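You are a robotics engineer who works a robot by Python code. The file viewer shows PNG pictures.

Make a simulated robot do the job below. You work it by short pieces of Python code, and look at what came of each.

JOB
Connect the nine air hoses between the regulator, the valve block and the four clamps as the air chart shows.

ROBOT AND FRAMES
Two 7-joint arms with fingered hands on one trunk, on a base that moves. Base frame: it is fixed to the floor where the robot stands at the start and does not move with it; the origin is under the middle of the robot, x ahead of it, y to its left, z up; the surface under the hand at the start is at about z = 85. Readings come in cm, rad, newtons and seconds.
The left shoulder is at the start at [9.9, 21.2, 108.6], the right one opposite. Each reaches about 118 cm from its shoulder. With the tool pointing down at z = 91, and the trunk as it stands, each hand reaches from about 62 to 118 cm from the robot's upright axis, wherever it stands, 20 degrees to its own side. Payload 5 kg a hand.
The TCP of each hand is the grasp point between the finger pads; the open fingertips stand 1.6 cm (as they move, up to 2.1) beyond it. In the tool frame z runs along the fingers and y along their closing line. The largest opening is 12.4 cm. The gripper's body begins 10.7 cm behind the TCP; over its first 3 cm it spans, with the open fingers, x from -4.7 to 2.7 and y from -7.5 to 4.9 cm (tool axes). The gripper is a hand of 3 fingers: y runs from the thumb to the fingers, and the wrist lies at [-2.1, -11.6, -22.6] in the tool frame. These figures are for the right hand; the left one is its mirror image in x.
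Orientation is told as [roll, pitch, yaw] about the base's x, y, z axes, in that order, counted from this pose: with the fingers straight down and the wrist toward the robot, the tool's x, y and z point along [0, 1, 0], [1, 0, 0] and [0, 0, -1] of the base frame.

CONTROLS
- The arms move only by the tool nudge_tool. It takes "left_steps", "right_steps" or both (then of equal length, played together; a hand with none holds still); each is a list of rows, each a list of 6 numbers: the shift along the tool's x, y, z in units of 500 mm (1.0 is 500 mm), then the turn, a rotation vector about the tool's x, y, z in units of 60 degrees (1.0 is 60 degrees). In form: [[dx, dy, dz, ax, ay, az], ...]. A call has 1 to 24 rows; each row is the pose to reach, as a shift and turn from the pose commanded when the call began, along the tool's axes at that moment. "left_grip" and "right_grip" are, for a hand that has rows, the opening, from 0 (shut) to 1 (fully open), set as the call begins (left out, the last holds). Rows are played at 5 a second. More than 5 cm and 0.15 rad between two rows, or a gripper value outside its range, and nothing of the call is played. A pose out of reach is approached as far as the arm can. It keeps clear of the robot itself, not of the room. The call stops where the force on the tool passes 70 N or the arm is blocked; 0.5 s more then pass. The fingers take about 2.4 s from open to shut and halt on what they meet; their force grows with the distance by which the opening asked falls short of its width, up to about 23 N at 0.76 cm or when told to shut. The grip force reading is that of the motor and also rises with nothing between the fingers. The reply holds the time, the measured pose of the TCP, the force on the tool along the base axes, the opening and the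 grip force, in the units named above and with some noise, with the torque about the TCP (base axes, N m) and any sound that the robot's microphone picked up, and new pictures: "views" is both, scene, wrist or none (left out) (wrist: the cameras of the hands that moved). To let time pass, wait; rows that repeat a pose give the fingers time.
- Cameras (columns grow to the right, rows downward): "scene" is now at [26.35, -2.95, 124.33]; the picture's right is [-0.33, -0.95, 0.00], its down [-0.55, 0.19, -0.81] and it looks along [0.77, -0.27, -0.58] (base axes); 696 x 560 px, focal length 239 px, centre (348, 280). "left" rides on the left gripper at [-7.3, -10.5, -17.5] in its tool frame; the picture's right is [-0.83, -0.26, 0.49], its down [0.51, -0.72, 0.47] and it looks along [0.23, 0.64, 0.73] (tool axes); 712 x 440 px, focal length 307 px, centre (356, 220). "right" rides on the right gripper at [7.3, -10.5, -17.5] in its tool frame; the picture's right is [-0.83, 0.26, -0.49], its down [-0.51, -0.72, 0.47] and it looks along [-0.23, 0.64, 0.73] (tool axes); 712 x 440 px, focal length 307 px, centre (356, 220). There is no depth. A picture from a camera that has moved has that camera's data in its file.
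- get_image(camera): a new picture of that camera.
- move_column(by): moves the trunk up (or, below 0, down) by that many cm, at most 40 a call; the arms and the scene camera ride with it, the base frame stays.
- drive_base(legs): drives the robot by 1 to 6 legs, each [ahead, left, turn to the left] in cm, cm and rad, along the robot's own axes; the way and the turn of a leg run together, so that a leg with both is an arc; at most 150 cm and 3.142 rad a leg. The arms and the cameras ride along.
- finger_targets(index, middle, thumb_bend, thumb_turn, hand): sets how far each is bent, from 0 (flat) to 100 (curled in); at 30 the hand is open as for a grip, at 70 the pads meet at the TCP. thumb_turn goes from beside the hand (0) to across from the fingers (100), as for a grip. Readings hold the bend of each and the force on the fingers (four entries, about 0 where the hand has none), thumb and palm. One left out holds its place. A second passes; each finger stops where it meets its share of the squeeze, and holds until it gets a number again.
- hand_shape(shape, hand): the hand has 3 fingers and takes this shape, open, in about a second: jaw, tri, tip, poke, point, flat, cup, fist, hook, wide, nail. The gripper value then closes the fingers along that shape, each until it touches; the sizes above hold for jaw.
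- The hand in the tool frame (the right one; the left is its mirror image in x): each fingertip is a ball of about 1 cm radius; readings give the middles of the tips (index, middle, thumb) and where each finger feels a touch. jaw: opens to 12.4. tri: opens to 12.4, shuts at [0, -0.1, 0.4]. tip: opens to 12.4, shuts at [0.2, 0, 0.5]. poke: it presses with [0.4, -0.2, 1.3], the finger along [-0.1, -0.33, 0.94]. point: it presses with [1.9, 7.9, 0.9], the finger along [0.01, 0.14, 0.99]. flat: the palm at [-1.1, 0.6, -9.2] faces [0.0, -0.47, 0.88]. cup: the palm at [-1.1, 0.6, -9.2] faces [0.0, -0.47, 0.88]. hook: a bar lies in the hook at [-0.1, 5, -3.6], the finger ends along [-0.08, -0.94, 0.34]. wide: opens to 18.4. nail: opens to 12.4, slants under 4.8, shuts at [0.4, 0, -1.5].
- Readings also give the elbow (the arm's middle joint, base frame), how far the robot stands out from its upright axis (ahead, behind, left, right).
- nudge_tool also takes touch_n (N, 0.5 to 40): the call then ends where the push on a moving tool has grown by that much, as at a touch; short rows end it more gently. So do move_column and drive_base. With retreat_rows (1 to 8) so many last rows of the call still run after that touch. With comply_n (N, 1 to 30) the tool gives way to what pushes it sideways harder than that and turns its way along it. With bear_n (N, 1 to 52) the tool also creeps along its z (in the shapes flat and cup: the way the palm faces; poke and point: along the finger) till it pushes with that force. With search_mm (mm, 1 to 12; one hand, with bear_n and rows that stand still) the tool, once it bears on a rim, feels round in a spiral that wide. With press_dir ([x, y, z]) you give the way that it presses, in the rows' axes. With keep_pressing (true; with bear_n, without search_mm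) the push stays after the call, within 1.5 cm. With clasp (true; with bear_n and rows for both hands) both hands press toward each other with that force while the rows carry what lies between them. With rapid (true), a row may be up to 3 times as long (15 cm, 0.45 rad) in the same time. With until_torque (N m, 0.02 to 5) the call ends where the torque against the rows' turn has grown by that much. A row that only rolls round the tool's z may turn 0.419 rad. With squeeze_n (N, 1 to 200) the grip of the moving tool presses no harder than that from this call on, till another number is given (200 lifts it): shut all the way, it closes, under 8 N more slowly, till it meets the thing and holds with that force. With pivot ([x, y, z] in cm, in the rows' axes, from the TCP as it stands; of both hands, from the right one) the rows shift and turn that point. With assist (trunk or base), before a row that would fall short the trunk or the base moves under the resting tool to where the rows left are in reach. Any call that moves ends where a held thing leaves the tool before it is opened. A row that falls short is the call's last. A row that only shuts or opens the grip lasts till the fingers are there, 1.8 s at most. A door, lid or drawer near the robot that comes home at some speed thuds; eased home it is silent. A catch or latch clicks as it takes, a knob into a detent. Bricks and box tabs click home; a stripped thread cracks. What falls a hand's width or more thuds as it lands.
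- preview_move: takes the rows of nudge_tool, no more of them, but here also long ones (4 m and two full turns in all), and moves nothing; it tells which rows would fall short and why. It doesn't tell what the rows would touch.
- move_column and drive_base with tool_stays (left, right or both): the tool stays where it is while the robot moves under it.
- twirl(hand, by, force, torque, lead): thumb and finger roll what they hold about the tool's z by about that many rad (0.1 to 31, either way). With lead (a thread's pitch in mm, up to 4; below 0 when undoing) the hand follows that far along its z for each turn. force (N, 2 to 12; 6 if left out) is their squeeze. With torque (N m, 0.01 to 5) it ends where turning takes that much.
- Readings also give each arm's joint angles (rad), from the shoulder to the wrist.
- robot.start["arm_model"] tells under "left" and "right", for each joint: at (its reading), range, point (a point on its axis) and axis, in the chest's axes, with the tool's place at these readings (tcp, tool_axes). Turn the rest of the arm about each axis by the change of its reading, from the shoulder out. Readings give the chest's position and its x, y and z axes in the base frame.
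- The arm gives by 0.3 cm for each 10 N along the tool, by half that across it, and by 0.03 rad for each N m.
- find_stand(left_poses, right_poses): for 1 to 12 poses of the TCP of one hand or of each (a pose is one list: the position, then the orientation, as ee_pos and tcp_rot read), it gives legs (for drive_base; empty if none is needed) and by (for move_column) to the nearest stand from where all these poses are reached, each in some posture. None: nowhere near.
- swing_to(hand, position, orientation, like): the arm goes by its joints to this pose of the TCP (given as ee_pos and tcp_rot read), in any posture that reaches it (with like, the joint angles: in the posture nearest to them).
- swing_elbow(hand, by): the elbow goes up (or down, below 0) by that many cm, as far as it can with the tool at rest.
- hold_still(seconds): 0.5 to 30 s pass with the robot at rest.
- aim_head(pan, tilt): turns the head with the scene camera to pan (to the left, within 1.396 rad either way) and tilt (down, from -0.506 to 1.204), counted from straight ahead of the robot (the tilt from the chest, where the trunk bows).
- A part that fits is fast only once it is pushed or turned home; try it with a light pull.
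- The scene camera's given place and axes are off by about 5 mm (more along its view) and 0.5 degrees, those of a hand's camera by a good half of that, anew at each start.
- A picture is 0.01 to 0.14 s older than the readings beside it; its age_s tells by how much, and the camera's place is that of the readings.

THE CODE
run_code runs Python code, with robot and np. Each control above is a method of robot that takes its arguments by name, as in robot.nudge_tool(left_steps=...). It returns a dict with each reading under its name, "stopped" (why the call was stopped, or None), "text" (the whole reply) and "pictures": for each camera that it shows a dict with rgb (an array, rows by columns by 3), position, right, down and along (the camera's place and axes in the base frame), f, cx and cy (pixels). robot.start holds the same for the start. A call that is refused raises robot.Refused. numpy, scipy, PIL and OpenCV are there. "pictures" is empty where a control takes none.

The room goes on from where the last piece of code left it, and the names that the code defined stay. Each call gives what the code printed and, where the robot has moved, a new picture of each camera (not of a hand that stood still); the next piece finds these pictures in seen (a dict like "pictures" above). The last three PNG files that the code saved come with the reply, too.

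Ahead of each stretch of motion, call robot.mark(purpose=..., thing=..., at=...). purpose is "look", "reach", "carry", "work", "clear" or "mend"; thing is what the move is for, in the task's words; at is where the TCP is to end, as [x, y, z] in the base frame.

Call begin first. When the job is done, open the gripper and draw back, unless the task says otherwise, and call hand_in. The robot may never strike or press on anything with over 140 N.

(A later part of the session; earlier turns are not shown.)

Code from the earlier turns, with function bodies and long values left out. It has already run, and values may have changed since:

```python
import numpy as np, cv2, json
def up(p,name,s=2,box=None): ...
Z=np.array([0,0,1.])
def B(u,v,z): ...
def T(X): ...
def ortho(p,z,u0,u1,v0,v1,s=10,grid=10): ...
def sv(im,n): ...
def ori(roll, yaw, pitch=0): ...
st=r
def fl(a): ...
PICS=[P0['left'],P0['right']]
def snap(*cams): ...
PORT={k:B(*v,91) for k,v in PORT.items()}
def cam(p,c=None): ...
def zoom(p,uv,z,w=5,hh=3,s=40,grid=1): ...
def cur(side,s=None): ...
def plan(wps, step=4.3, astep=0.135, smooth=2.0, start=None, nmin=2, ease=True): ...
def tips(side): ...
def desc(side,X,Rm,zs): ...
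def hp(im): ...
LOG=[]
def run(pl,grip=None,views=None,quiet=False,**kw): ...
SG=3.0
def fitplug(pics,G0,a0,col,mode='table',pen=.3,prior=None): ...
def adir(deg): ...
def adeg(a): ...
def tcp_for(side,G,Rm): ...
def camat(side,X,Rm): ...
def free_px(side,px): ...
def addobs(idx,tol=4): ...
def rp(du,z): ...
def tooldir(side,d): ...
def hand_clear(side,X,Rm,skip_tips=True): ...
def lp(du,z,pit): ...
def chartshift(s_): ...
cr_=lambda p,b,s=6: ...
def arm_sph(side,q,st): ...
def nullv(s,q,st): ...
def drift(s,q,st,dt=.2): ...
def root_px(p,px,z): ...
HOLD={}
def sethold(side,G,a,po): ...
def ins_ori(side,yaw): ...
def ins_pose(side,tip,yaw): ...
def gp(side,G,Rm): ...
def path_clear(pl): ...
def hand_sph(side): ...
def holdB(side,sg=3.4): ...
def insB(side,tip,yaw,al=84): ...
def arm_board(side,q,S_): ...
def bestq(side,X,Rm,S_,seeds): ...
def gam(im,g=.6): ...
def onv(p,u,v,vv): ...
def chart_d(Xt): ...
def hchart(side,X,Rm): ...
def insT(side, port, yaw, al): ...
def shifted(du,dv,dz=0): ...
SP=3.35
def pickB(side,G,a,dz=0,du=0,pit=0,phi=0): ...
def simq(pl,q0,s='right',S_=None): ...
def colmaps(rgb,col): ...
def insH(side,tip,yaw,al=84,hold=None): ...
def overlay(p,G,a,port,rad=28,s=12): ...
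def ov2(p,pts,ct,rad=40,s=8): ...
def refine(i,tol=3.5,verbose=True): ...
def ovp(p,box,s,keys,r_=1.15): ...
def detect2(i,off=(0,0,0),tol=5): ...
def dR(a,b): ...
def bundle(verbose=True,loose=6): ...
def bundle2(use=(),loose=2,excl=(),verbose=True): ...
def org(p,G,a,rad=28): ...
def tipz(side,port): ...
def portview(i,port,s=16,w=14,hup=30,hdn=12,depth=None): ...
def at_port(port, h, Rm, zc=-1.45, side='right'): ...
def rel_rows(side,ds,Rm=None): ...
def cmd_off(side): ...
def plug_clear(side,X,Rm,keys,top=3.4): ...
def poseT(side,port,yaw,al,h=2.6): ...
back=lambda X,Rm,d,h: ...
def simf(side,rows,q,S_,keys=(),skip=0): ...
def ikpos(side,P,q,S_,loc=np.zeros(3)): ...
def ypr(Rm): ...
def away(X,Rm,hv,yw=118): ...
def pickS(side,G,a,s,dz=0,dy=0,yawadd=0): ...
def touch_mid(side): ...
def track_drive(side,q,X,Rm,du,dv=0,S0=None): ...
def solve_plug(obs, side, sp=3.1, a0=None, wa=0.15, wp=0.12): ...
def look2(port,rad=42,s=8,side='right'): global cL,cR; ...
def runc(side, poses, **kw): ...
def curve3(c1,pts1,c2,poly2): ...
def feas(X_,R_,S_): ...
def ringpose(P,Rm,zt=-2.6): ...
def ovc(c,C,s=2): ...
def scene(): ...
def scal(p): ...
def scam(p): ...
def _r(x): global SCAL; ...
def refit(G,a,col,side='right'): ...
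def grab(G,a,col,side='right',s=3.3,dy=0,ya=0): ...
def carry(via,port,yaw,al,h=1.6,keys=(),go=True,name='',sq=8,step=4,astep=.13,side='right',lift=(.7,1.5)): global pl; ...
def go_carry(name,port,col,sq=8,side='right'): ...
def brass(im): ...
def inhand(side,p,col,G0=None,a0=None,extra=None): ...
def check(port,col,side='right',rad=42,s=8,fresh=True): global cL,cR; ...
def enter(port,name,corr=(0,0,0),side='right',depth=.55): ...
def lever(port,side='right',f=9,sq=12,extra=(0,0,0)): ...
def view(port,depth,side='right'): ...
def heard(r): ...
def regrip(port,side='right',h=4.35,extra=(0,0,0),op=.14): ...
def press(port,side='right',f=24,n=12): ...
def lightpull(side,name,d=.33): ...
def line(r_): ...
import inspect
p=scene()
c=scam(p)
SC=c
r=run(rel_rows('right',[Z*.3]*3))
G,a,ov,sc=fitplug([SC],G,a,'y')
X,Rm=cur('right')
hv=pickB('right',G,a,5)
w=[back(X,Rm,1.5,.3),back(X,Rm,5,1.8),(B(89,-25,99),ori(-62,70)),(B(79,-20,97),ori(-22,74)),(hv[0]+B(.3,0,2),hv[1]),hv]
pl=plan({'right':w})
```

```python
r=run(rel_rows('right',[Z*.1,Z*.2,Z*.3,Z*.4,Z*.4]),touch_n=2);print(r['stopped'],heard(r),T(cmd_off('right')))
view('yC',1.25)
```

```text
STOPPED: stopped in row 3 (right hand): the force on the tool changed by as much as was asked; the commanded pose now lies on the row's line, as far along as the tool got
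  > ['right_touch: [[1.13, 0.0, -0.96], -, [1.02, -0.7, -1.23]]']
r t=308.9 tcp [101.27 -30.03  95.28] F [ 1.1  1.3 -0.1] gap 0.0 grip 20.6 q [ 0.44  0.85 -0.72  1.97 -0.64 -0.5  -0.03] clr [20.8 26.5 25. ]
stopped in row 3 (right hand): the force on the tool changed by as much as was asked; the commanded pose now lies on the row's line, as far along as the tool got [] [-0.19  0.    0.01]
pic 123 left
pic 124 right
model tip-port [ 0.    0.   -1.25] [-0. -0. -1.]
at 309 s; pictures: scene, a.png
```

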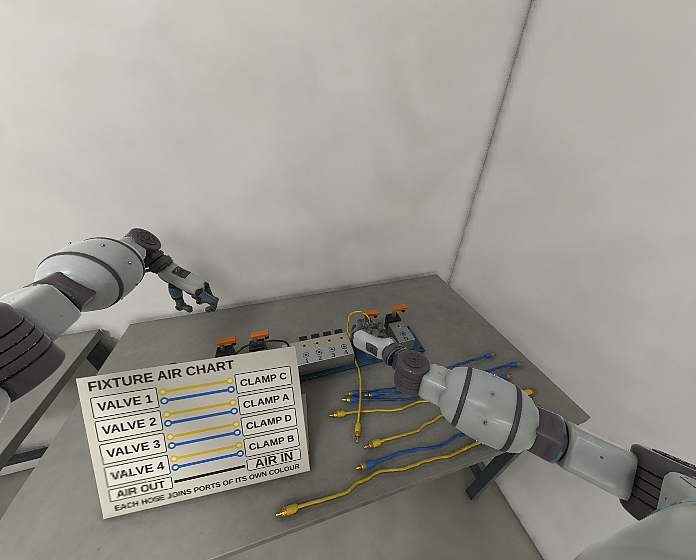

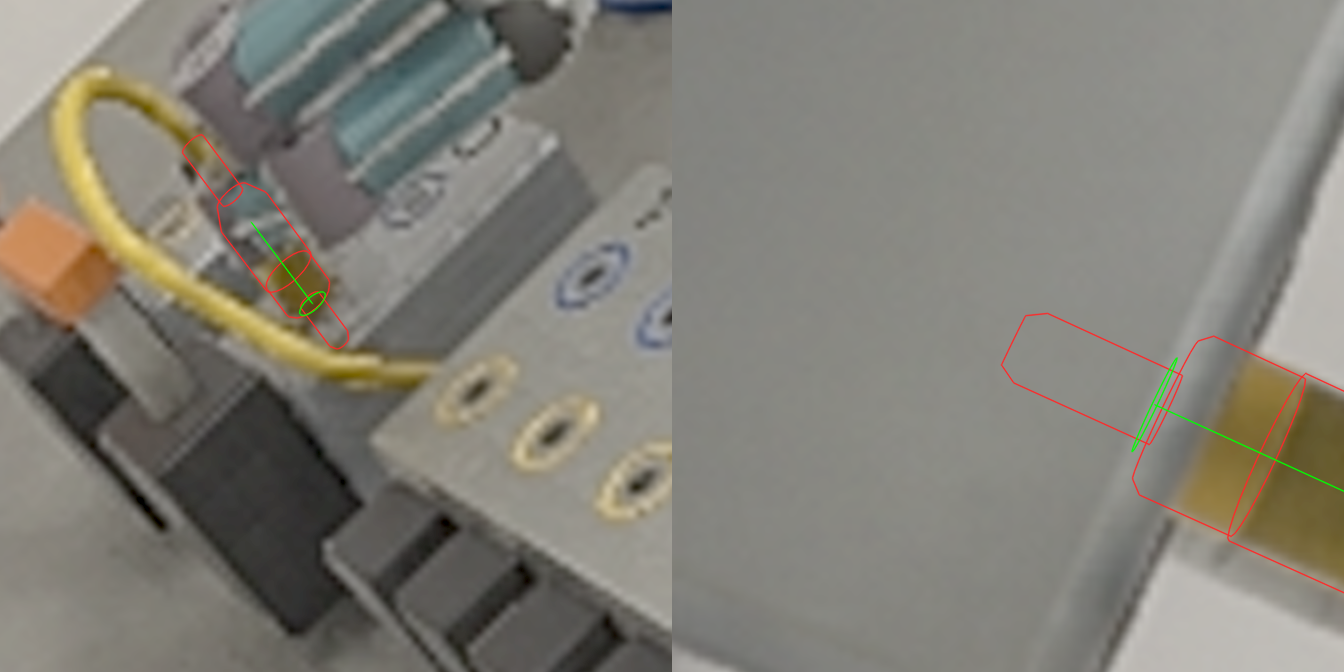

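```python
X,Rm=cur('right');hv=pickB('right',G,a,5)
w=[back(X,Rm,1.5,.3),back(X,Rm,5,1.8),(B(89,-25,99),ori(-62,70)),(B(79,-20,97),ori(-22,72)),(hv[0]+B(.3,0,2),hv[1]),hv]
pl=plan({'right':w});print(simf('right',pl['right'],np.array(st['right_joint angles']),st,(),2))
robot.mark(purpose='clear',thing='yellow hose plug in clamp C',at=fl(w[1][0]))
run({'right':[(X,Rm)]*2+pl['right'][:3]},grip={'right':.2},quiet=True)
robot.mark(purpose='reach',thing='yellow hose, free plug for valve 1',at=fl(hv[0]))
r=run({'right':pl['right'][3:]})
G,a=refit(G,a,'y')
snap('left');sv(portview(len(PICS)-1,'yC',depth=1.25),'b.png')
```

```text
{'q': array([ 0.71,  1.05, -0.97,  2.26,  1.1 , -0.94, -0.2 ]), 'mg': np.float64(0.11), 'cl': array([ 6.7, 26.3, 18.3]), 'dq': np.float64(0.19), 'bad': 0, 'hb': 6.0, 'pc': 9, 'n': 15, 'elb': array([ 47., -66., 114.])}
r t=313.9 tcp [ 73.71 -17.82  90.09] F [-0.2 -0.2 -0.5] gap 2.55 grip 0.1 q [ 0.72  1.05 -0.96  2.26  1.1  -0.95 -0.19] clr [ 6.7 26.3 19.6]
pic 125 right
plug [ 72.84 -17.53  85.75] dir 160.8 score 2.07
pic 126 left
at 314 s; pictures: scene, right, a.png, b.png
```

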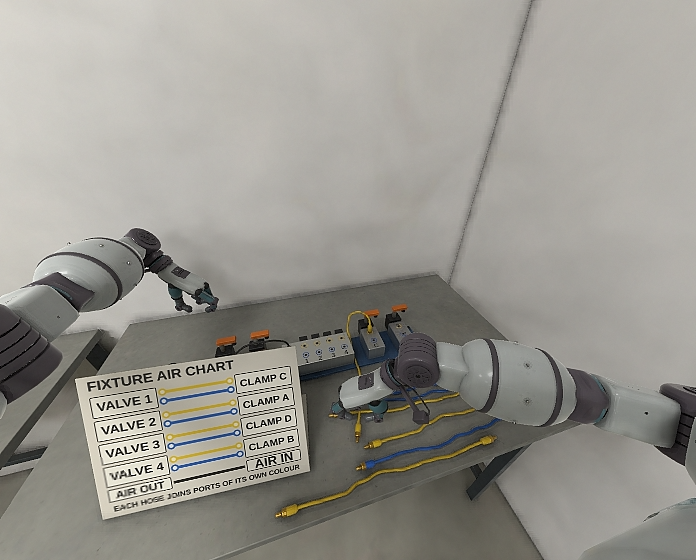

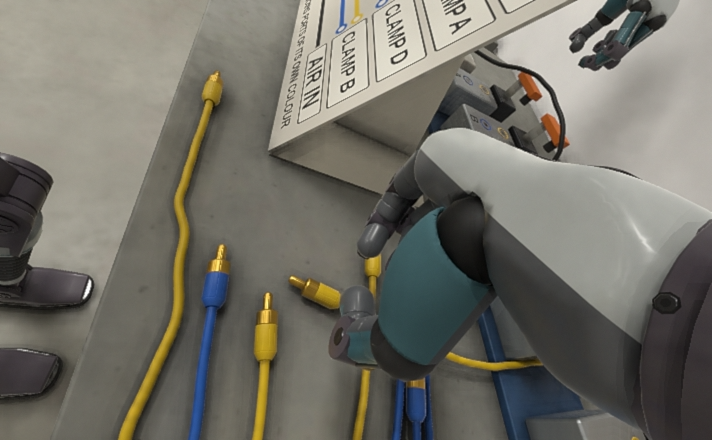

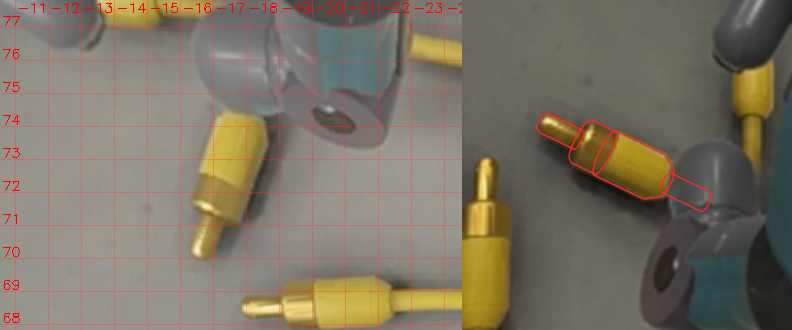

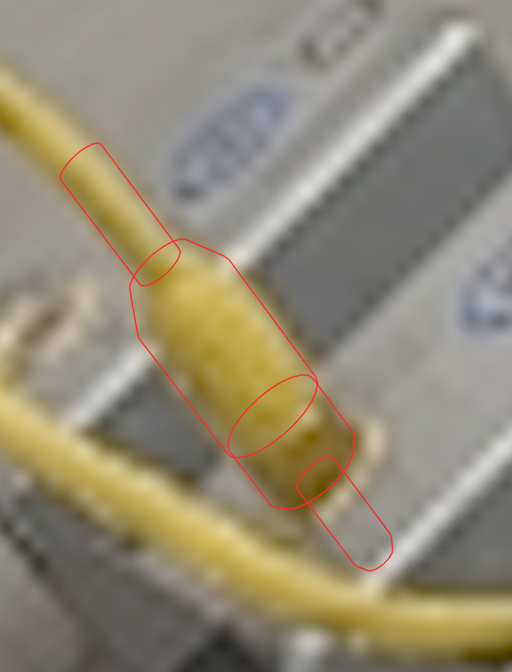

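```python
robot.mark(purpose='reach',thing='yellow hose, free plug for valve 1',at=fl(pickS('right',G,a,3.3)[0]))
r=grab(G,a,'y')
g,aa=cur('right')[1].T@(G-cur('right')[0]),cur('right')[1].T@a;print(g,aa,HOLD['right'])
HOLD['right']=(np.array([.6,-.25,-1.0]),np.array([1.,0,0]))
for via in ([(B(80,-17,97),ori(-15,88)),(B(90,-13,101),ori(-50,112))],[(B(80,-17,97),ori(-10,100)),(B(90,-13,101),ori(-45,118))]):
    s_=carry(via,'y1',115,78,keys=('IN','yC'))
```

```text
down [ 73.52 -17.52  84.46] [0.8, 0.4, 5.0] [[1.05, 1.59, -0.54], None, None]
  > ['right_mean force: [0.62, 0.28, 2.1]', 'right_touch: [[0.78, 0.66, -1.12], -, [0.3, -0.9, -1.7]]']
r t=317.5 tcp [ 73.65 -17.7   84.44] F [0.6 0.9 1.7] gap 1.05 grip 5.4 q [ 0.67  1.01 -1.    2.18  1.07 -0.89 -0.28] clr [ 6.6 25.3 20.5]
right tips [ 0.62  1.3  -1.54] [ 0.28 -1.83 -1.7 ] world [ 73.49 -16.27  85.98] [ 72.78 -19.33  86.14] ff [5.8, 0.1, 0.0, 0.0, 3.8, 0.0]
[ 0.82 -0.11 -1.31] [1. 0. 0.] (array([ 0.85, -0.38, -1.1 ]), array([ 0.99, -0.02, -0.13]))
{'q': array([ 0.72,  0.7 , -0.86,  1.78,  1.82, -0.38, -2.46]), 'mg': np.float64(0.26), 'cl': array([ 4.1, 20.4, 20. ]), 'dq': np.float64(0.33), 'bad': 0, 'hb': 2.5, 'pc': np.float64(1.0), 'n': 18, 'elb': array([ 53., -55., 104.])} seated (1.3, 1, 0) 0.5 8.3
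{'q': array([ 0.67,  0.66, -0.77,  1.78,  1.74, -0.44, -2.42]), 'mg': np.float64(0.29), 'cl': array([ 4.6, 20.3, 20.1]), 'dq': np.float64(0.24), 'bad': 0, 'hb': 2.5, 'pc': np.float64(1.0), 'n': 19, 'elb': array([ 52., -53., 102.])} seated (1.3, 1, 0) 0.5 8.3
at 318 s; pictures: scene, right
```

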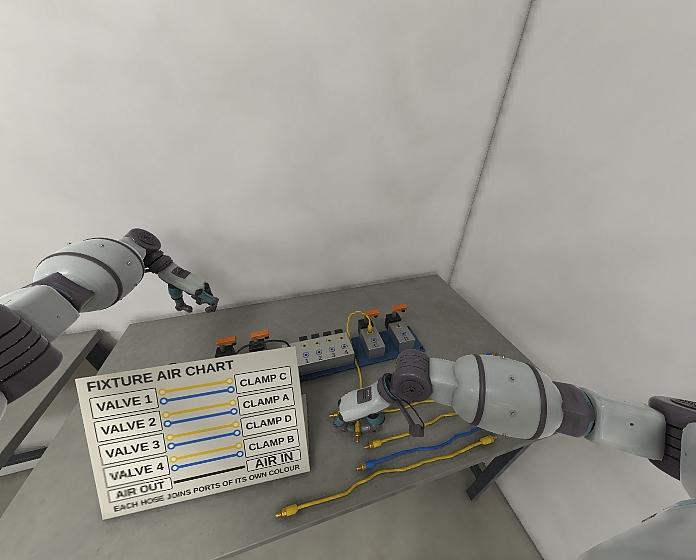

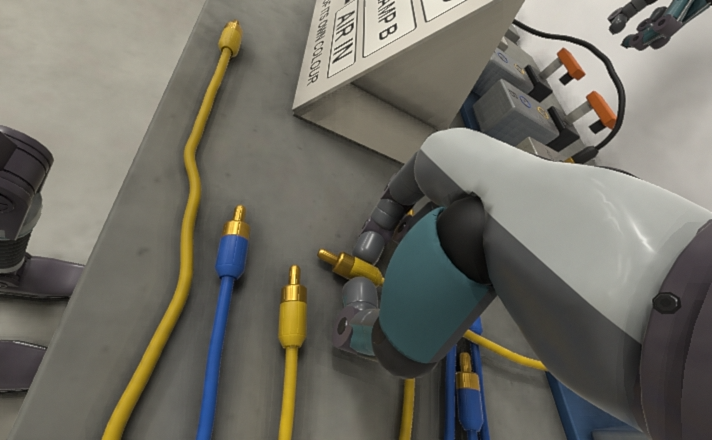

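```python
via=[(B(77,-17,97),ori(-8,92)),(B(86,-14,104),ori(-38,114)),(B(97,-8,104),ori(-68,117))]
s_=carry(via,'y1',115,78,keys=('IN','yC'))
if s_['bad']==0 and s_['cl'][0]>3.5: go_carry('yellow hose plug to valve 1','y1','y')
```

```text
{'q': array([ 0.68,  0.66, -0.79,  1.78,  1.76, -0.43, -2.43]), 'mg': np.float64(0.27), 'cl': array([ 2.9, 20.3, 19.9]), 'dq': np.float64(0.23), 'bad': 0, 'hb': 2.5, 'pc': np.float64(1.0), 'n': 20, 'elb': array([ 52., -54., 102.])} seated (1.3, 1, 0) 0.5 8.3
at 318 s; pictures: none, as the robot has not moved
```

```python
via=[(B(77,-17.5,97),ori(-8,92)),(B(87,-16,103.5),ori(-38,114)),(B(97.5,-9.5,103),ori(-68,118))]
s_=carry(via,'y1',115,78,keys=('IN','yC'))
if s_['bad']==0 and s_['cl'][0]>3.5: go_carry('yellow hose plug to valve 1','y1','y')
```

```text
{'q': array([ 0.66,  0.65, -0.77,  1.78,  1.74, -0.44, -2.42]), 'mg': np.float64(0.27), 'cl': array([ 4.8, 20.3, 19.8]), 'dq': np.float64(0.19), 'bad': 0, 'hb': 2.5, 'pc': np.float64(1.0), 'n': 20, 'elb': array([ 52., -53., 102.])} seated (1.3, 1, 0) 0.5 8.3
STOPPED: stopped in row 11 (right hand): the held thing left the tool; the commanded pose is now the measured one
  > ['heard: thud']
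r t=321.1 tcp [ 86.04 -16.27 102.63] F [ 0.4 -0.2  1.4] gap 0.02 grip 3.6 q [ 0.92  1.01 -0.89  2.16  1.51 -0.92 -1.28] clr [ 6.5 27.6 20.2]
torque [-0.02  0.01  0.  ]
pic 127 left
pic 128 right
inhand G [-1.35 -0.25 -0.9 ] a [ 1.  0. -0.] tip [ 1.65 -0.25 -0.9 ] touch [ 0.3  -0.25 -0.9 ] cost 0.00
own tip-port [-15.47 -10.12  11.37] [-0.77 -0.29 -0.57]
at 321 s; pictures: scene, right, a.png, b.png
```

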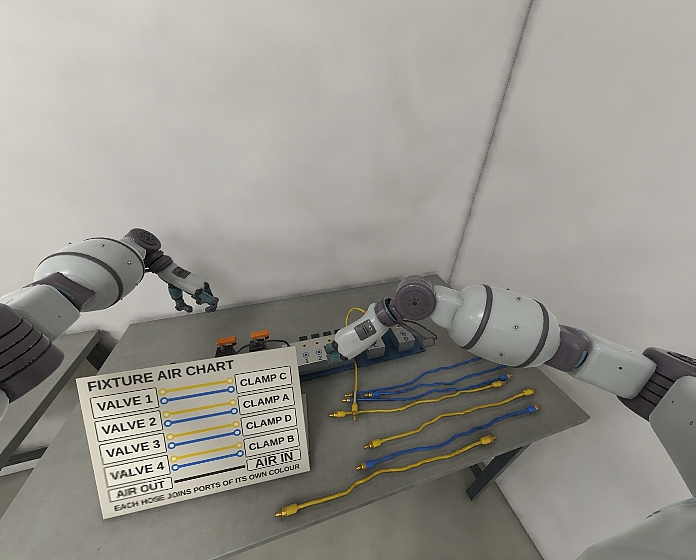

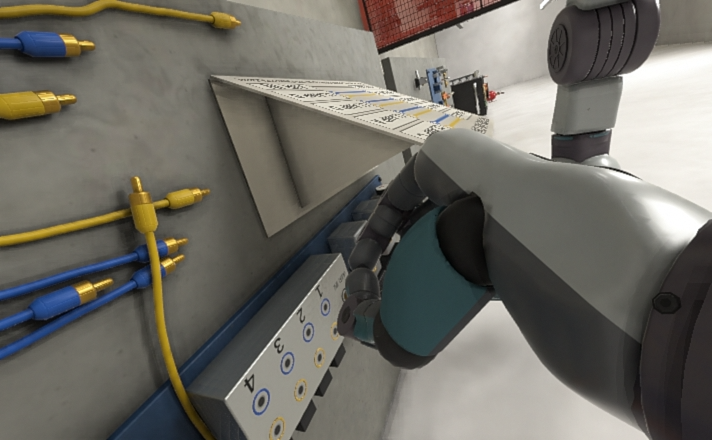

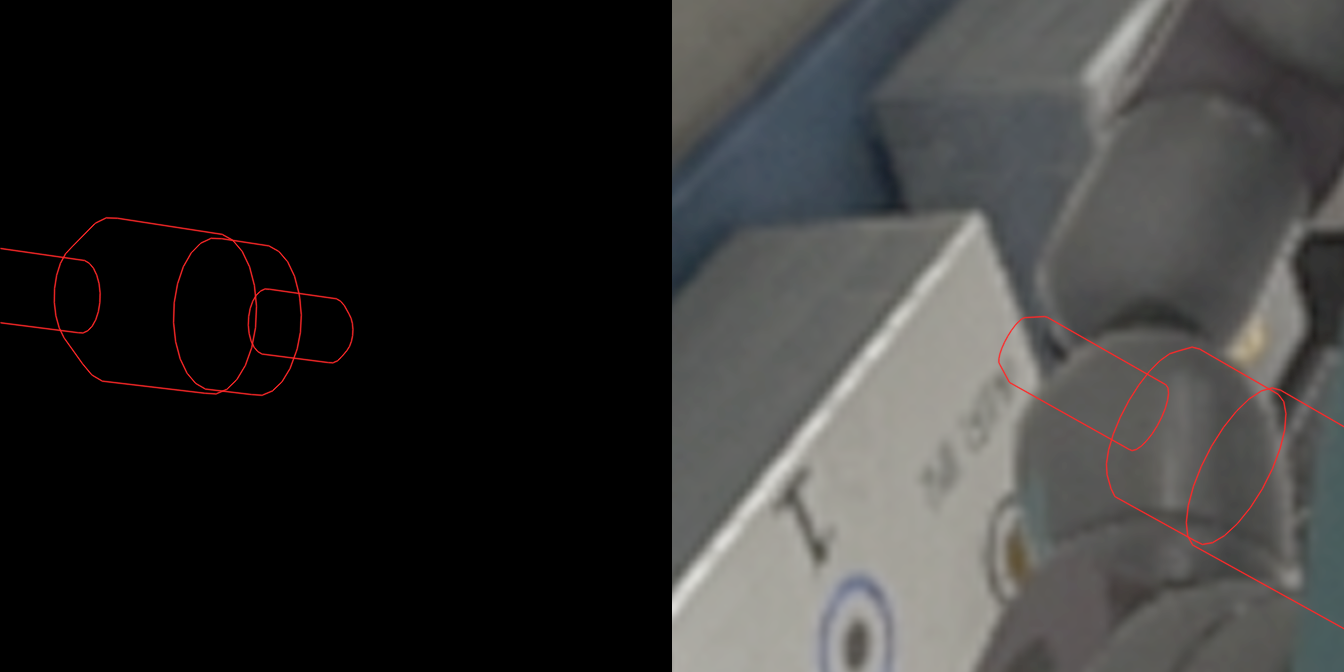

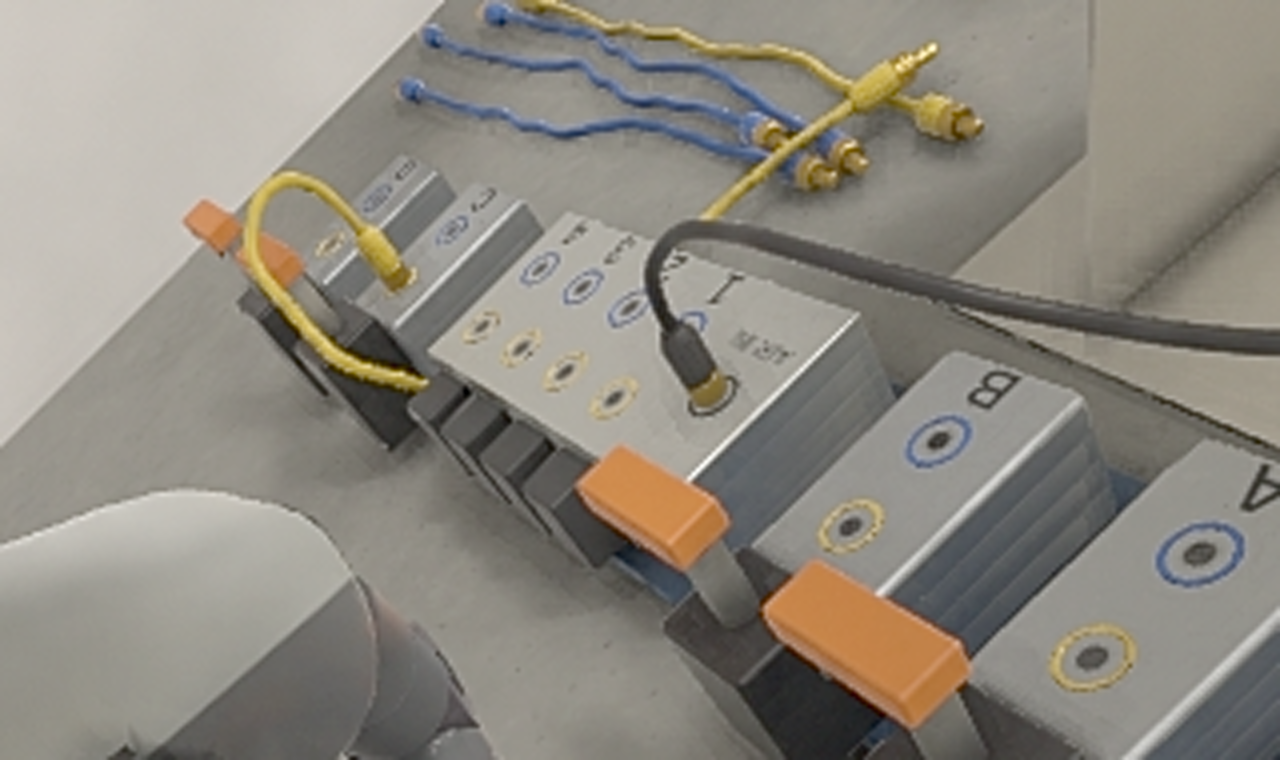

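```python
for i,(s0,p_,r_) in enumerate(LOG):
    if 'right' in p_ and r_.get('right_touch') and r_['right_finger_gap']>.5 and r_['right_grip_force']>3 and r_['right_ee_pos'][2]>85.5:
        print(i,r_['time'],T(np.array(r_['right_ee_pos'])).round(1),r_['right_finger_gap'],r_['right_grip_force'],r_['right_touch'],r_['right_fingertips'][0],r_['right_fingertips'][2])
SC=scam(scene())
sv(np.hstack([gam(zoom(SC,(78,-17),86,10,9,30,2)),gam(zoom(cam(PICS[-1]),(78,-17),86,10,9,30,2))]),'a.png')
```

```text
4 116.4 [ 76.7 -67.1  88.2] 0.7 8.5 [[0.5, 0.52, -1.2], None, [0.41, -0.9, -1.37]] [0.59, 1.19, -1.4] [0.26, -1.76, -1.62]
12 141.5 [ 63.  -60.8  88.1] 0.69 8.2 [[0.57, 0.44, -1.36], None, [0.23, -0.89, -1.26]] [0.55, 1.16, -1.36] [0.33, -1.73, -1.69]
13 143.4 [ 63.  -61.2  85.7] 0.74 8.0 [[0.44, 0.48, -1.23], None, [0.3, -0.86, -1.37]] [0.61, 1.11, -1.49] [0.3, -1.72, -1.59]
19 156.6 [ 88.8 -63.2  86.7] 0.76 5.2 [[0.5, 0.41, -1.16], None, [0.41, -1.11, -1.32]] [0.57, 1.18, -1.43] [0.17, -1.87, -1.67]
20 158.3 [ 88.6 -63.   88.3] 0.59 10.0 [[0.25, 0.42, -0.9], None, [0.16, -1.01, -0.93]] [0.55, 1.08, -1.44] [0.17, -1.82, -1.55]
25 167.4 [ 88.2 -62.8  88.4] 0.59 9.9 [[0.21, 0.44, -0.84], None, [0.16, -0.98, -0.89]] [0.55, 1.08, -1.44] [0.12, -1.7, -1.62]
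30 182.8 [ 91.3 -57.8  86.8] 0.79 4.8 [[0.28, 0.55, -1.03], None, [0.21, -0.75, -1.13]] [0.65, 1.23, -1.34] [0.25, -1.67, -1.69]
31 187.2 [ 92.2 -33.1 102.9] 0.58 9.0 [[0.09, 0.47, -0.76], None, [0.02, -0.87, -0.85]] [0.65, 1.23, -1.34] [0.29, -1.7, -1.65]
32 190.1 [99.6 -1.7 97.1] 0.59 8.9 [[0.16, 0.49, -0.82], None, [-0.02, -0.91, -0.85]] [0.65, 1.23, -1.34] [0.29, -1.7, -1.65]
33 191.8 [98.7 -1.8 95.5] 0.59 9.1 [[0.2, 0.54, -0.82], None, [0.01, -0.89, -0.77]] [0.65, 1.23, -1.34] [0.29, -1.7, -1.65]
34 193.5 [98.8 -1.8 94.2] 0.58 9.5 [[0.34, 0.48, -0.92], None, [-0.01, -0.94, -0.78]] [0.64, 1.12, -1.45] [0.29, -1.7, -1.65]
35 196.8 [98.7 -1.6 93.7] 0.67 13.0 [[0.05, 0.33, -0.79], None, [-0.16, -0.85, -1.11]] [0.54, 1.07, -1.45] [0.01, -1.72, -1.56]
36 199.0 [98.7 -1.8 93.2] 0.53 23.6 [[0.43, 0.47, -1.06], None, [0.0, -0.66, -1.21]] [0.71, 1.22, -1.41] [-0.09, -1.56, -1.72]
77 285.0 [ 62.7 -60.5  86.9] 0.79 5.0 [[0.61, 0.38, -1.34], None, [0.32, -1.03, -1.27]] [0.56, 1.19, -1.45] [0.26, -1.73, -1.64]
78 292.0 [101.6 -30.4  96.4] 0.65 7.7 [[0.31, 0.44, -1.03], None, [0.39, -0.99, -1.31]] [0.64, 1.06, -1.33] [0.37, -1.79, -1.62]
79 294.4 [101.8 -30.3  94.2] 0.65 7.9 [[0.39, 0.4, -1.02], None, [0.25, -0.9, -1.18]] [0.64, 1.06, -1.33] [0.25, -1.75, -1.61]
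80 295.4 [101.5 -30.2  94.2] 0.64 8.2 [[0.44, 0.36, -1.11], None, [0.13, -0.84, -1.2]] [0.66, 1.08, -1.45] [0.28, -1.69, -1.62]
93 318.6 [ 73.5 -17.5  86.8] 0.99 5.1 [[0.62, 0.56, -1.53], None, [0.28, -1.0, -1.61]] [0.62, 1.3, -1.54] [0.28, -1.83, -1.7]
at 321 s; pictures: a.png
```

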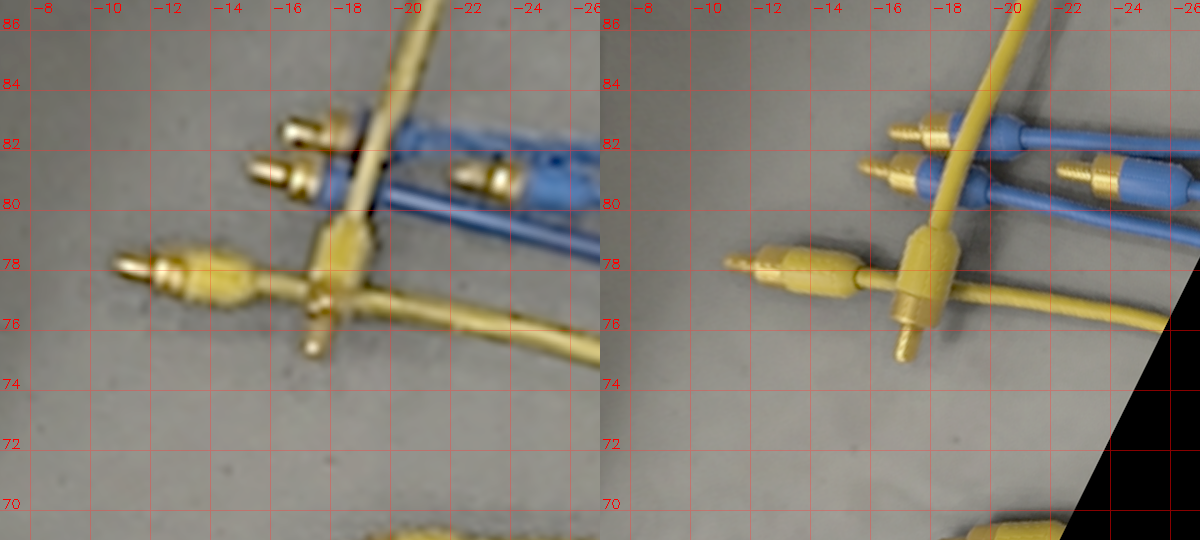

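```python
cL=refine(127,verbose=False)
G,a,ov,sc=fitplug([SC,cam(PICS[128]),cL],B(78,-18,86.5),adir(168),'y',mode='free');print(T(G),T(a),adeg(a),sc);sv(ov,'a.png')
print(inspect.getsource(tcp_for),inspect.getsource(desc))
for side,rows in [(0,0)]:
    hv=pickS('right',G,a,3.3,G[2]-85.75+4.5)
    w=[(B(81,-17.5,96),ori(-15,95)),(hv[0]+Z*1.5,hv[1]),hv];pl=plan({'right':w});print(T(hv[0]),simf('right',pl['right'],np.array(st['right_joint angles']),st))
```

```text
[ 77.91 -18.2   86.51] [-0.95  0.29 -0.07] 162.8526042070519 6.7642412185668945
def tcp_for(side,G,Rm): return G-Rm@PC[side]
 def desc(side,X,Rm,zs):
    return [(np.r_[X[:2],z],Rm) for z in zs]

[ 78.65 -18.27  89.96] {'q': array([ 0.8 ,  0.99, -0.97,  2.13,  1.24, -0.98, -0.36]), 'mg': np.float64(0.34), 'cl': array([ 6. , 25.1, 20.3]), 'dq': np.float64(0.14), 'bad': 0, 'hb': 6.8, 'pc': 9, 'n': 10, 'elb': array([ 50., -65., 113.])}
at 321 s; pictures: a.png
```

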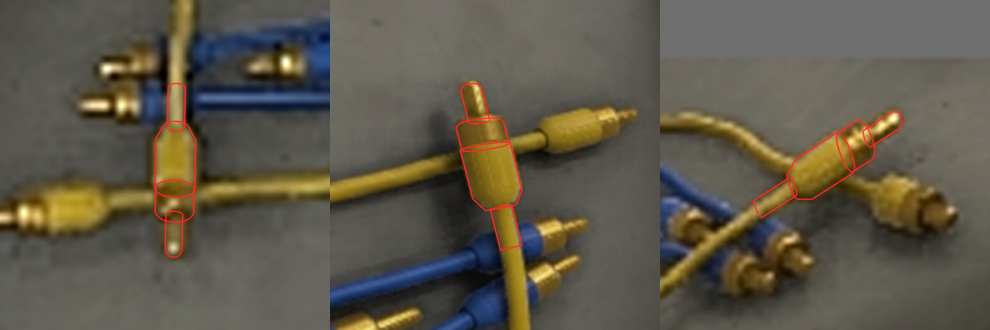

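```python
def pick3(G,a,zt=1.15,s=3.3,dy=0,ya=0,side='right'):
    ah=np.r_[a[:2],0];ah/=np.linalg.norm(ah);X,Rm=pickS(side,G,ah,s,0,dy,ya);P=G-a*(s-SG);X=X.copy();X[2]=P[2]-zt;return X,Rm
pk=pick3(G,a);hv=(pk[0]+Z*4,pk[1])
w=[(B(81,-17.5,96),ori(-15,92)),(hv[0]+Z*1.5,hv[1]),hv];pl=plan({'right':w})
robot.mark(purpose='mend',thing='yellow hose, dropped plug for valve 1',at=fl(pk[0]))
r=run(pl,grip={'right':.18})
snap('right');G2,a2,ov,sc=fitplug([SC,cam(PICS[-1]),cL],G,a,'y',mode='free');print(T(G2),T(a2),adeg(a2),sc);sv(ov,'a.png');tips('right')
```

```text
r t=323.5 tcp [ 78.59 -18.4   89.41] F [-0.2 -0.5 -0.2] gap 2.02 grip 0.0 q [ 0.77  0.99 -0.95  2.13  1.23 -0.99 -0.37] clr [ 8.  25.2 21.1]
pic 129 right
[ 77.8  -18.    86.57] [-0.95  0.3  -0.05] 162.2313169504186 5.406839370727539
right tips [ 0.52  2.14 -1.45] [ 0.29 -2.26 -1.6 ] world [ 78.73 -16.2   90.85] [ 77.64 -20.47  91.02] ff [0.0, 0.0, 0.0, 0.0, 0.0, 0.0]
at 323 s; pictures: scene, right, a.png
```

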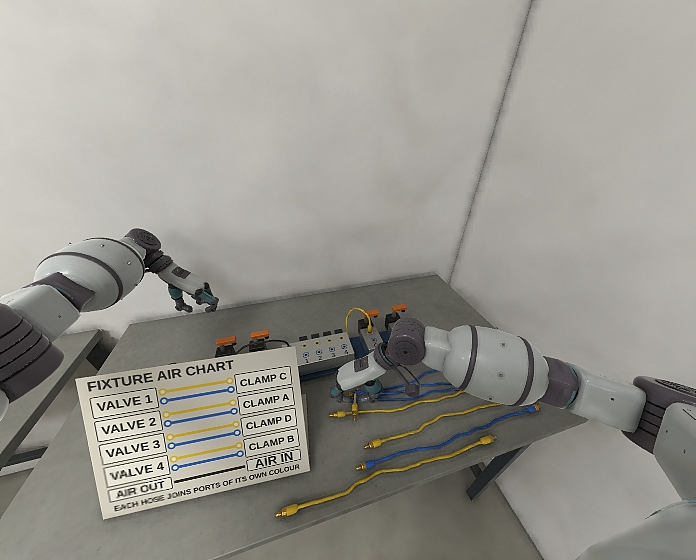

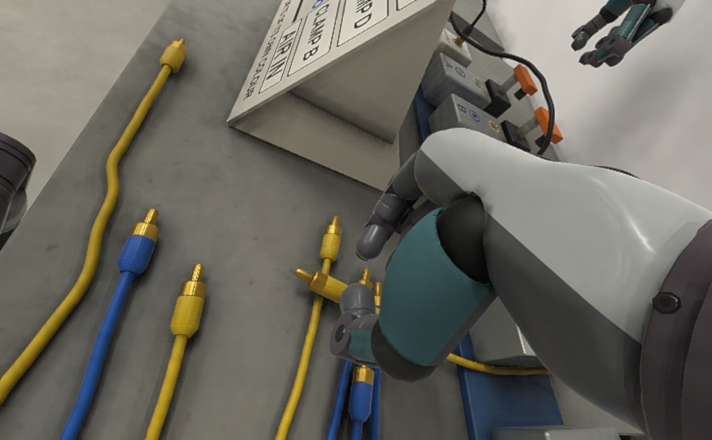

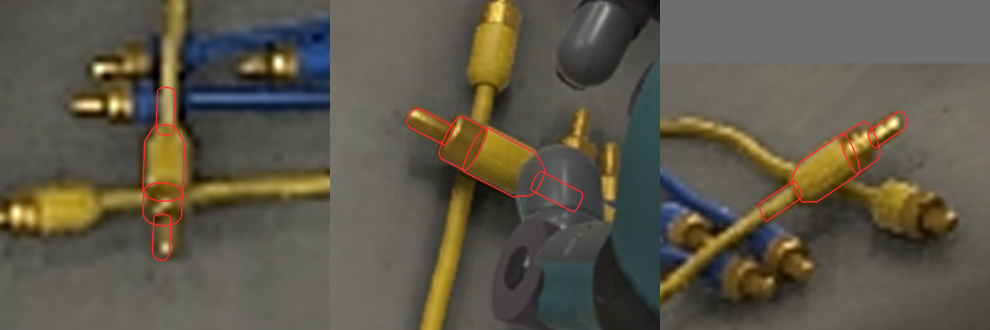

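```python
G=(G+G2)/2;a=a2;pk=pick3(G,a,1.15)
r=run({'right':desc('right',pk[0],pk[1],[87.8,86.6,85.8,pk[0][2],pk[0][2]])},touch_n=3)
r=run({'right':[cur('right')]*5},grip={'right':0},squeeze_n=5);tips('right')
r=run(rel_rows('right',[Z*.5,Z*1.2,Z*2]),grip={'right':0},squeeze_n=8);tips('right')
snap('right');g,aa,ov=inhand('right',PICS[-1],'y')
```

```text
r t=325.7 tcp [ 78.67 -18.09  85.35] F [ 0.5 -0.6  0.1] gap 2.02 grip 0.1 q [ 0.73  0.96 -0.97  2.08  1.19 -0.93 -0.4 ] clr [ 8.8 24.8 21.8]
  > ['right_mean force: [0.17, -0.04, 0.23]', 'right_touch: [[0.48, 0.6, -1.34], -, [0.29, -0.75, -1.44]]']
r t=327.6 tcp [ 78.67 -18.09  85.34] F [-0.3 -1.7  0.7] gap 1.1 grip 4.6 q [ 0.73  0.96 -0.97  2.08  1.19 -0.93 -0.4 ] clr [ 8.8 24.8 21.8]
right tips [ 0.65  1.41 -1.51] [ 0.35 -1.7  -1.66] world [ 78.48 -16.56  86.85] [ 77.82 -19.61  87.  ] ff [2.9, 0.1, 0.1, 0.0, 3.0, 0.0]
  > ['right_touch: [[0.5, 0.65, -1.29], -, [0.3, -0.84, -1.38]]']
r t=328.6 tcp [ 78.71 -18.16  87.3 ] F [0.3 0.  0.2] gap 0.85 grip 7.6 q [ 0.74  0.97 -0.96  2.1   1.2  -0.96 -0.38] clr [ 8.3 25.  21.5]
right tips [ 0.5   1.31 -1.4 ] [ 0.33 -1.57 -1.68] world [ 78.63 -16.77  88.7 ] [ 77.92 -19.56  88.98] ff [6.7, 0.0, 0.0, 0.0, 6.3, 0.1]
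pic 130 right
inhand G [ 1.01 -0.28 -1.24] a [ 1.   -0.09 -0.02] tip [ 3.99 -0.54 -1.31] touch [ 0.4  -0.09 -1.33] cost 9.54
at 329 s; pictures: scene, right
```

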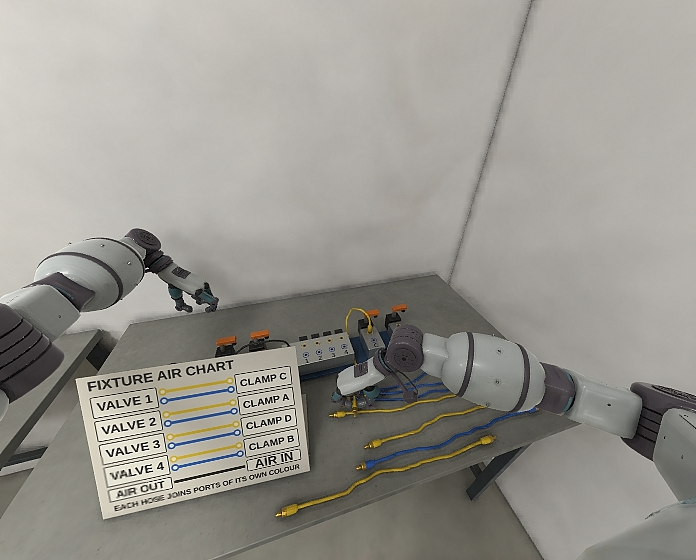

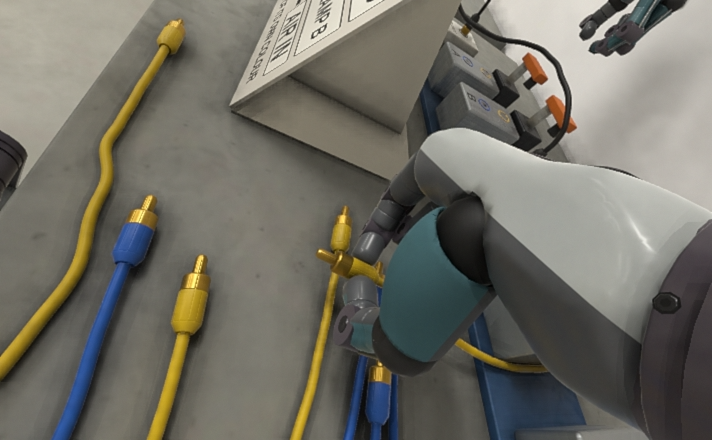

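```python
HOLD['right']=(np.array([.8,-.25,-1.05]),np.array([1.,0,0]))
X,Rm=cur('right');XI,RI=insH('right',PORT['y1']+Z*1.6,115,78)
via=[(X+B(.5,0,3),Rm),(B(82,-17.5,95),ori(-12,92)),(B(89,-15.5,99.5),ori(-40,113)),(B(97,-9.5,100.5),ori(-68,118)),(XI+Z*1.2,RI),(XI,RI)]
pl=plan({'right':via},step=3.5,astep=.12);print(simf('right',pl['right'],np.array(st['right_joint angles']),st,('IN','yC'),2))
robot.mark(purpose='carry',thing='yellow hose plug to valve 1',at=fl(XI))
r=run({'right':pl['right'][:4]},grip={'right':0},squeeze_n=11);tips('right')
```

```text
{'q': array([ 0.67,  0.65, -0.77,  1.78,  1.73, -0.44, -2.41]), 'mg': np.float64(0.38), 'cl': array([ 5.8, 20.3, 21.4]), 'dq': np.float64(0.17), 'bad': 0, 'hb': 2.5, 'pc': np.float64(1.1), 'n': 18, 'elb': array([ 52., -53., 102.])}
  > ['right_touch: [[0.5, 0.57, -1.25], -, [0.32, -0.88, -1.27]]']
r t=330.0 tcp [ 80.95 -17.54  93.29] F [-0.2 -0.2 -0.6] gap 0.66 grip 11.4 q [ 0.85  0.97 -0.94  2.14  1.29 -1.03 -0.59] clr [ 6.5 24.5 21.6]
right tips [ 0.5   1.31 -1.4 ] [ 0.24 -1.63 -1.57] world [ 80.41 -16.18  94.62] [ 80.34 -19.13  94.8 ] ff [9.4, 0.0, 0.1, 0.1, 9.0, 0.0]
at 330 s; pictures: scene, right
```

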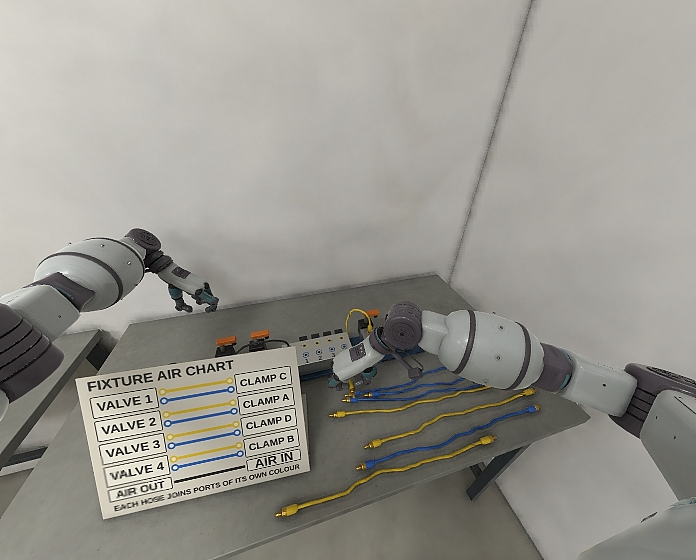

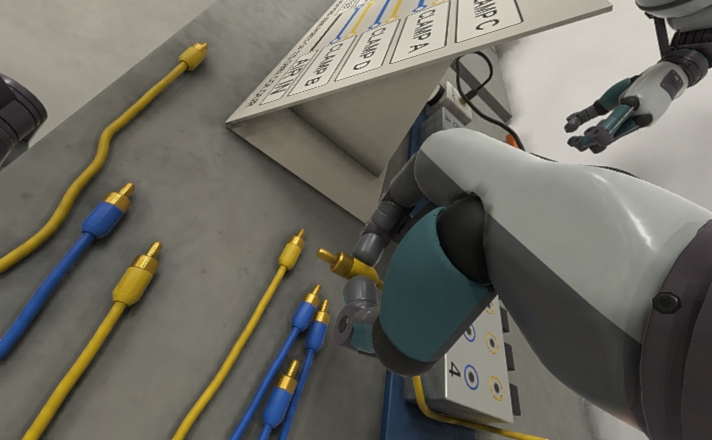

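```python
snap('left','right');cL=refine(len(PICS)-2,verbose=False)
up({'rgb':gam(cL['rgb'])},'a.png',5,(220,0,440,150));up({'rgb':gam(PICS[-1]['rgb'])},'b.png',3,(280,200,600,440))
p=scene();up({'rgb':gam(p['rgb'])},'c.png',7,(280,290,430,410))
```

```text
pic 131 left
pic 132 right
at 334 s; pictures: a.png, b.png, c.png
```

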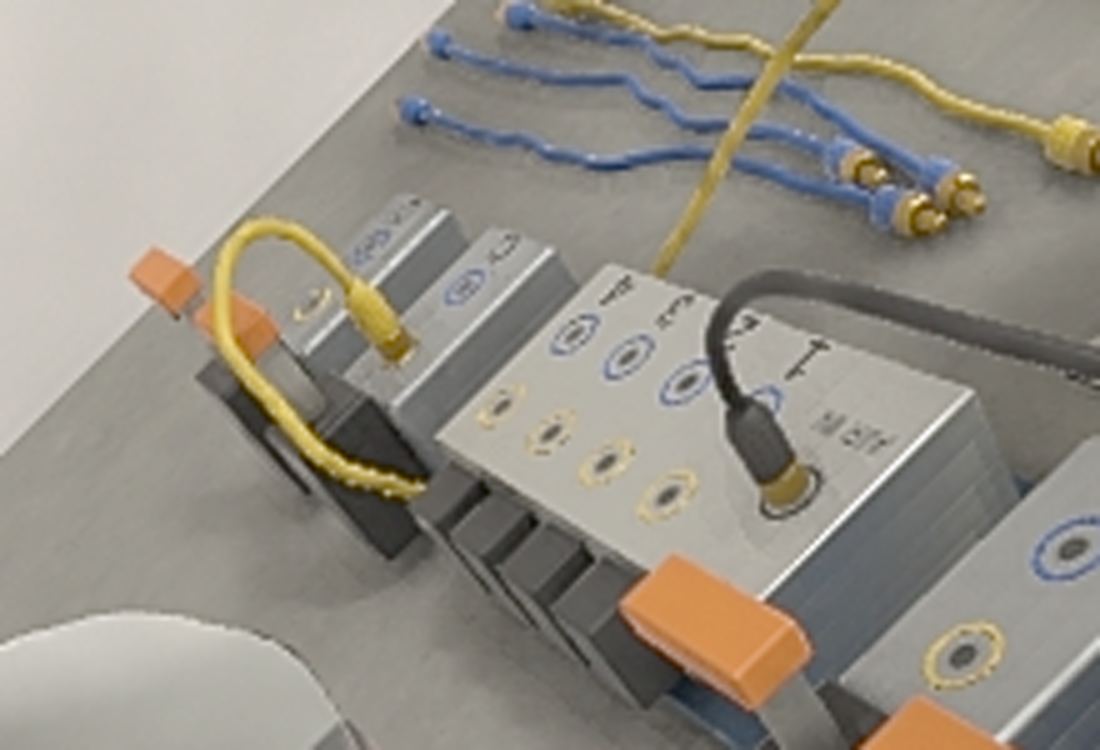

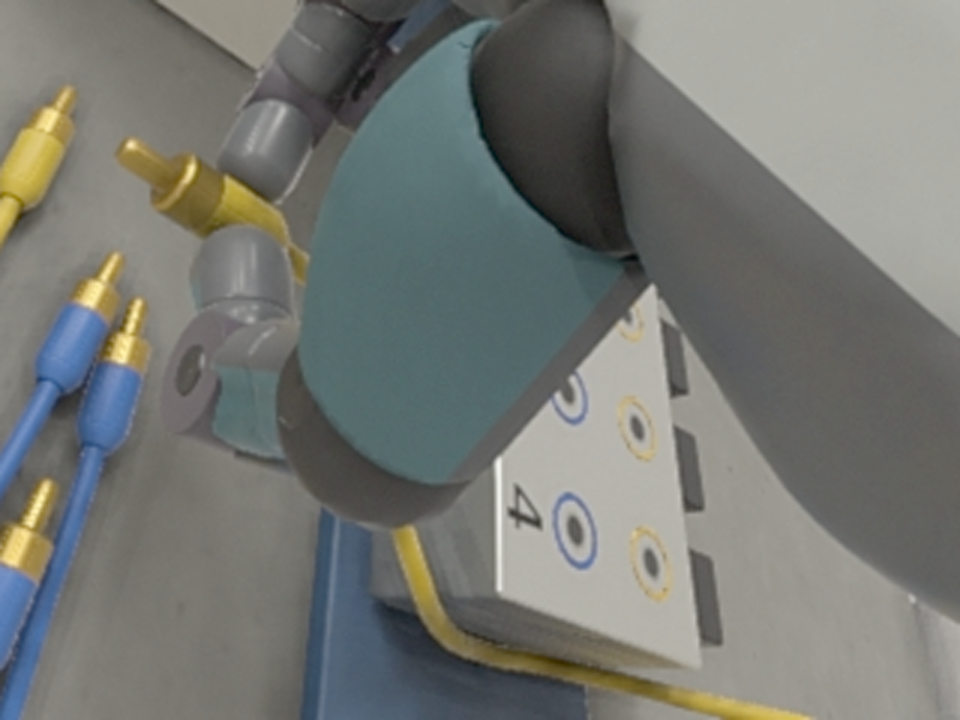

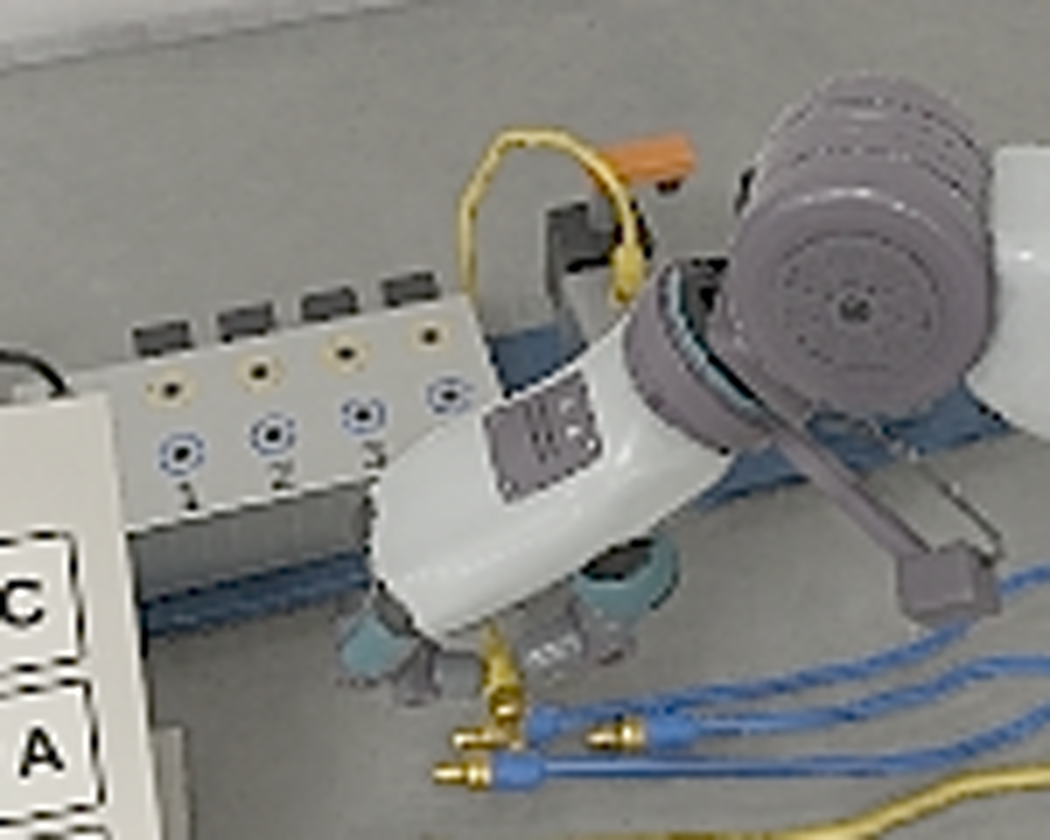

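```python
via=[(B(82,-22,99),ori(-10,90)),(B(87,-22,105),ori(-25,102))]
via2=[(B(96,-12.5,103),ori(-60,119)),(XI+Z*1.5,RI),(XI,RI)]
pl=plan({'right':via+via2},step=3.5,astep=.12);print(simf('right',pl['right'],np.array(st['right_joint angles']),st,('IN','yC'),2))
k=int(np.argmin([np.linalg.norm(x[0]-via[1][0]) for x in pl['right']]))+1
r=run({'right':pl['right'][:k]});tips('right')
snap('left','right');cL=refine(len(PICS)-2,verbose=False)
up({'rgb':gam(cL['rgb'])},'a.png',5,(220,0,440,150))
```

```text
{'q': array([ 0.65,  0.63, -0.74,  1.78,  1.71, -0.47, -2.4 ]), 'mg': np.float64(0.37), 'cl': array([ 7. , 20.2, 19.1]), 'dq': np.float64(0.17), 'bad': 0, 'hb': 2.5, 'pc': np.float64(1.1), 'n': 16, 'elb': array([ 52., -53., 101.])}
  > ['right_touch: [[0.45, 0.58, -1.25], -, [0.43, -0.86, -1.32]]']
r t=335.4 tcp [ 87.09 -21.56 104.37] F [ 0.3 -0.2  0. ] gap 0.64 grip 11.1 q [ 0.96  1.05 -0.83  2.13  1.54 -1.04 -1.08] clr [10.6 31.3 19.2]
right tips [ 0.63  1.17 -1.37] [ 0.24 -1.63 -1.57] world [ 85.71 -20.65 105.34] [ 86.54 -23.34 105.68] ff [9.2, 0.0, 0.0, 0.0, 8.5, 0.1]
pic 133 left
pic 134 right
at 336 s; pictures: scene, right, a.png
```

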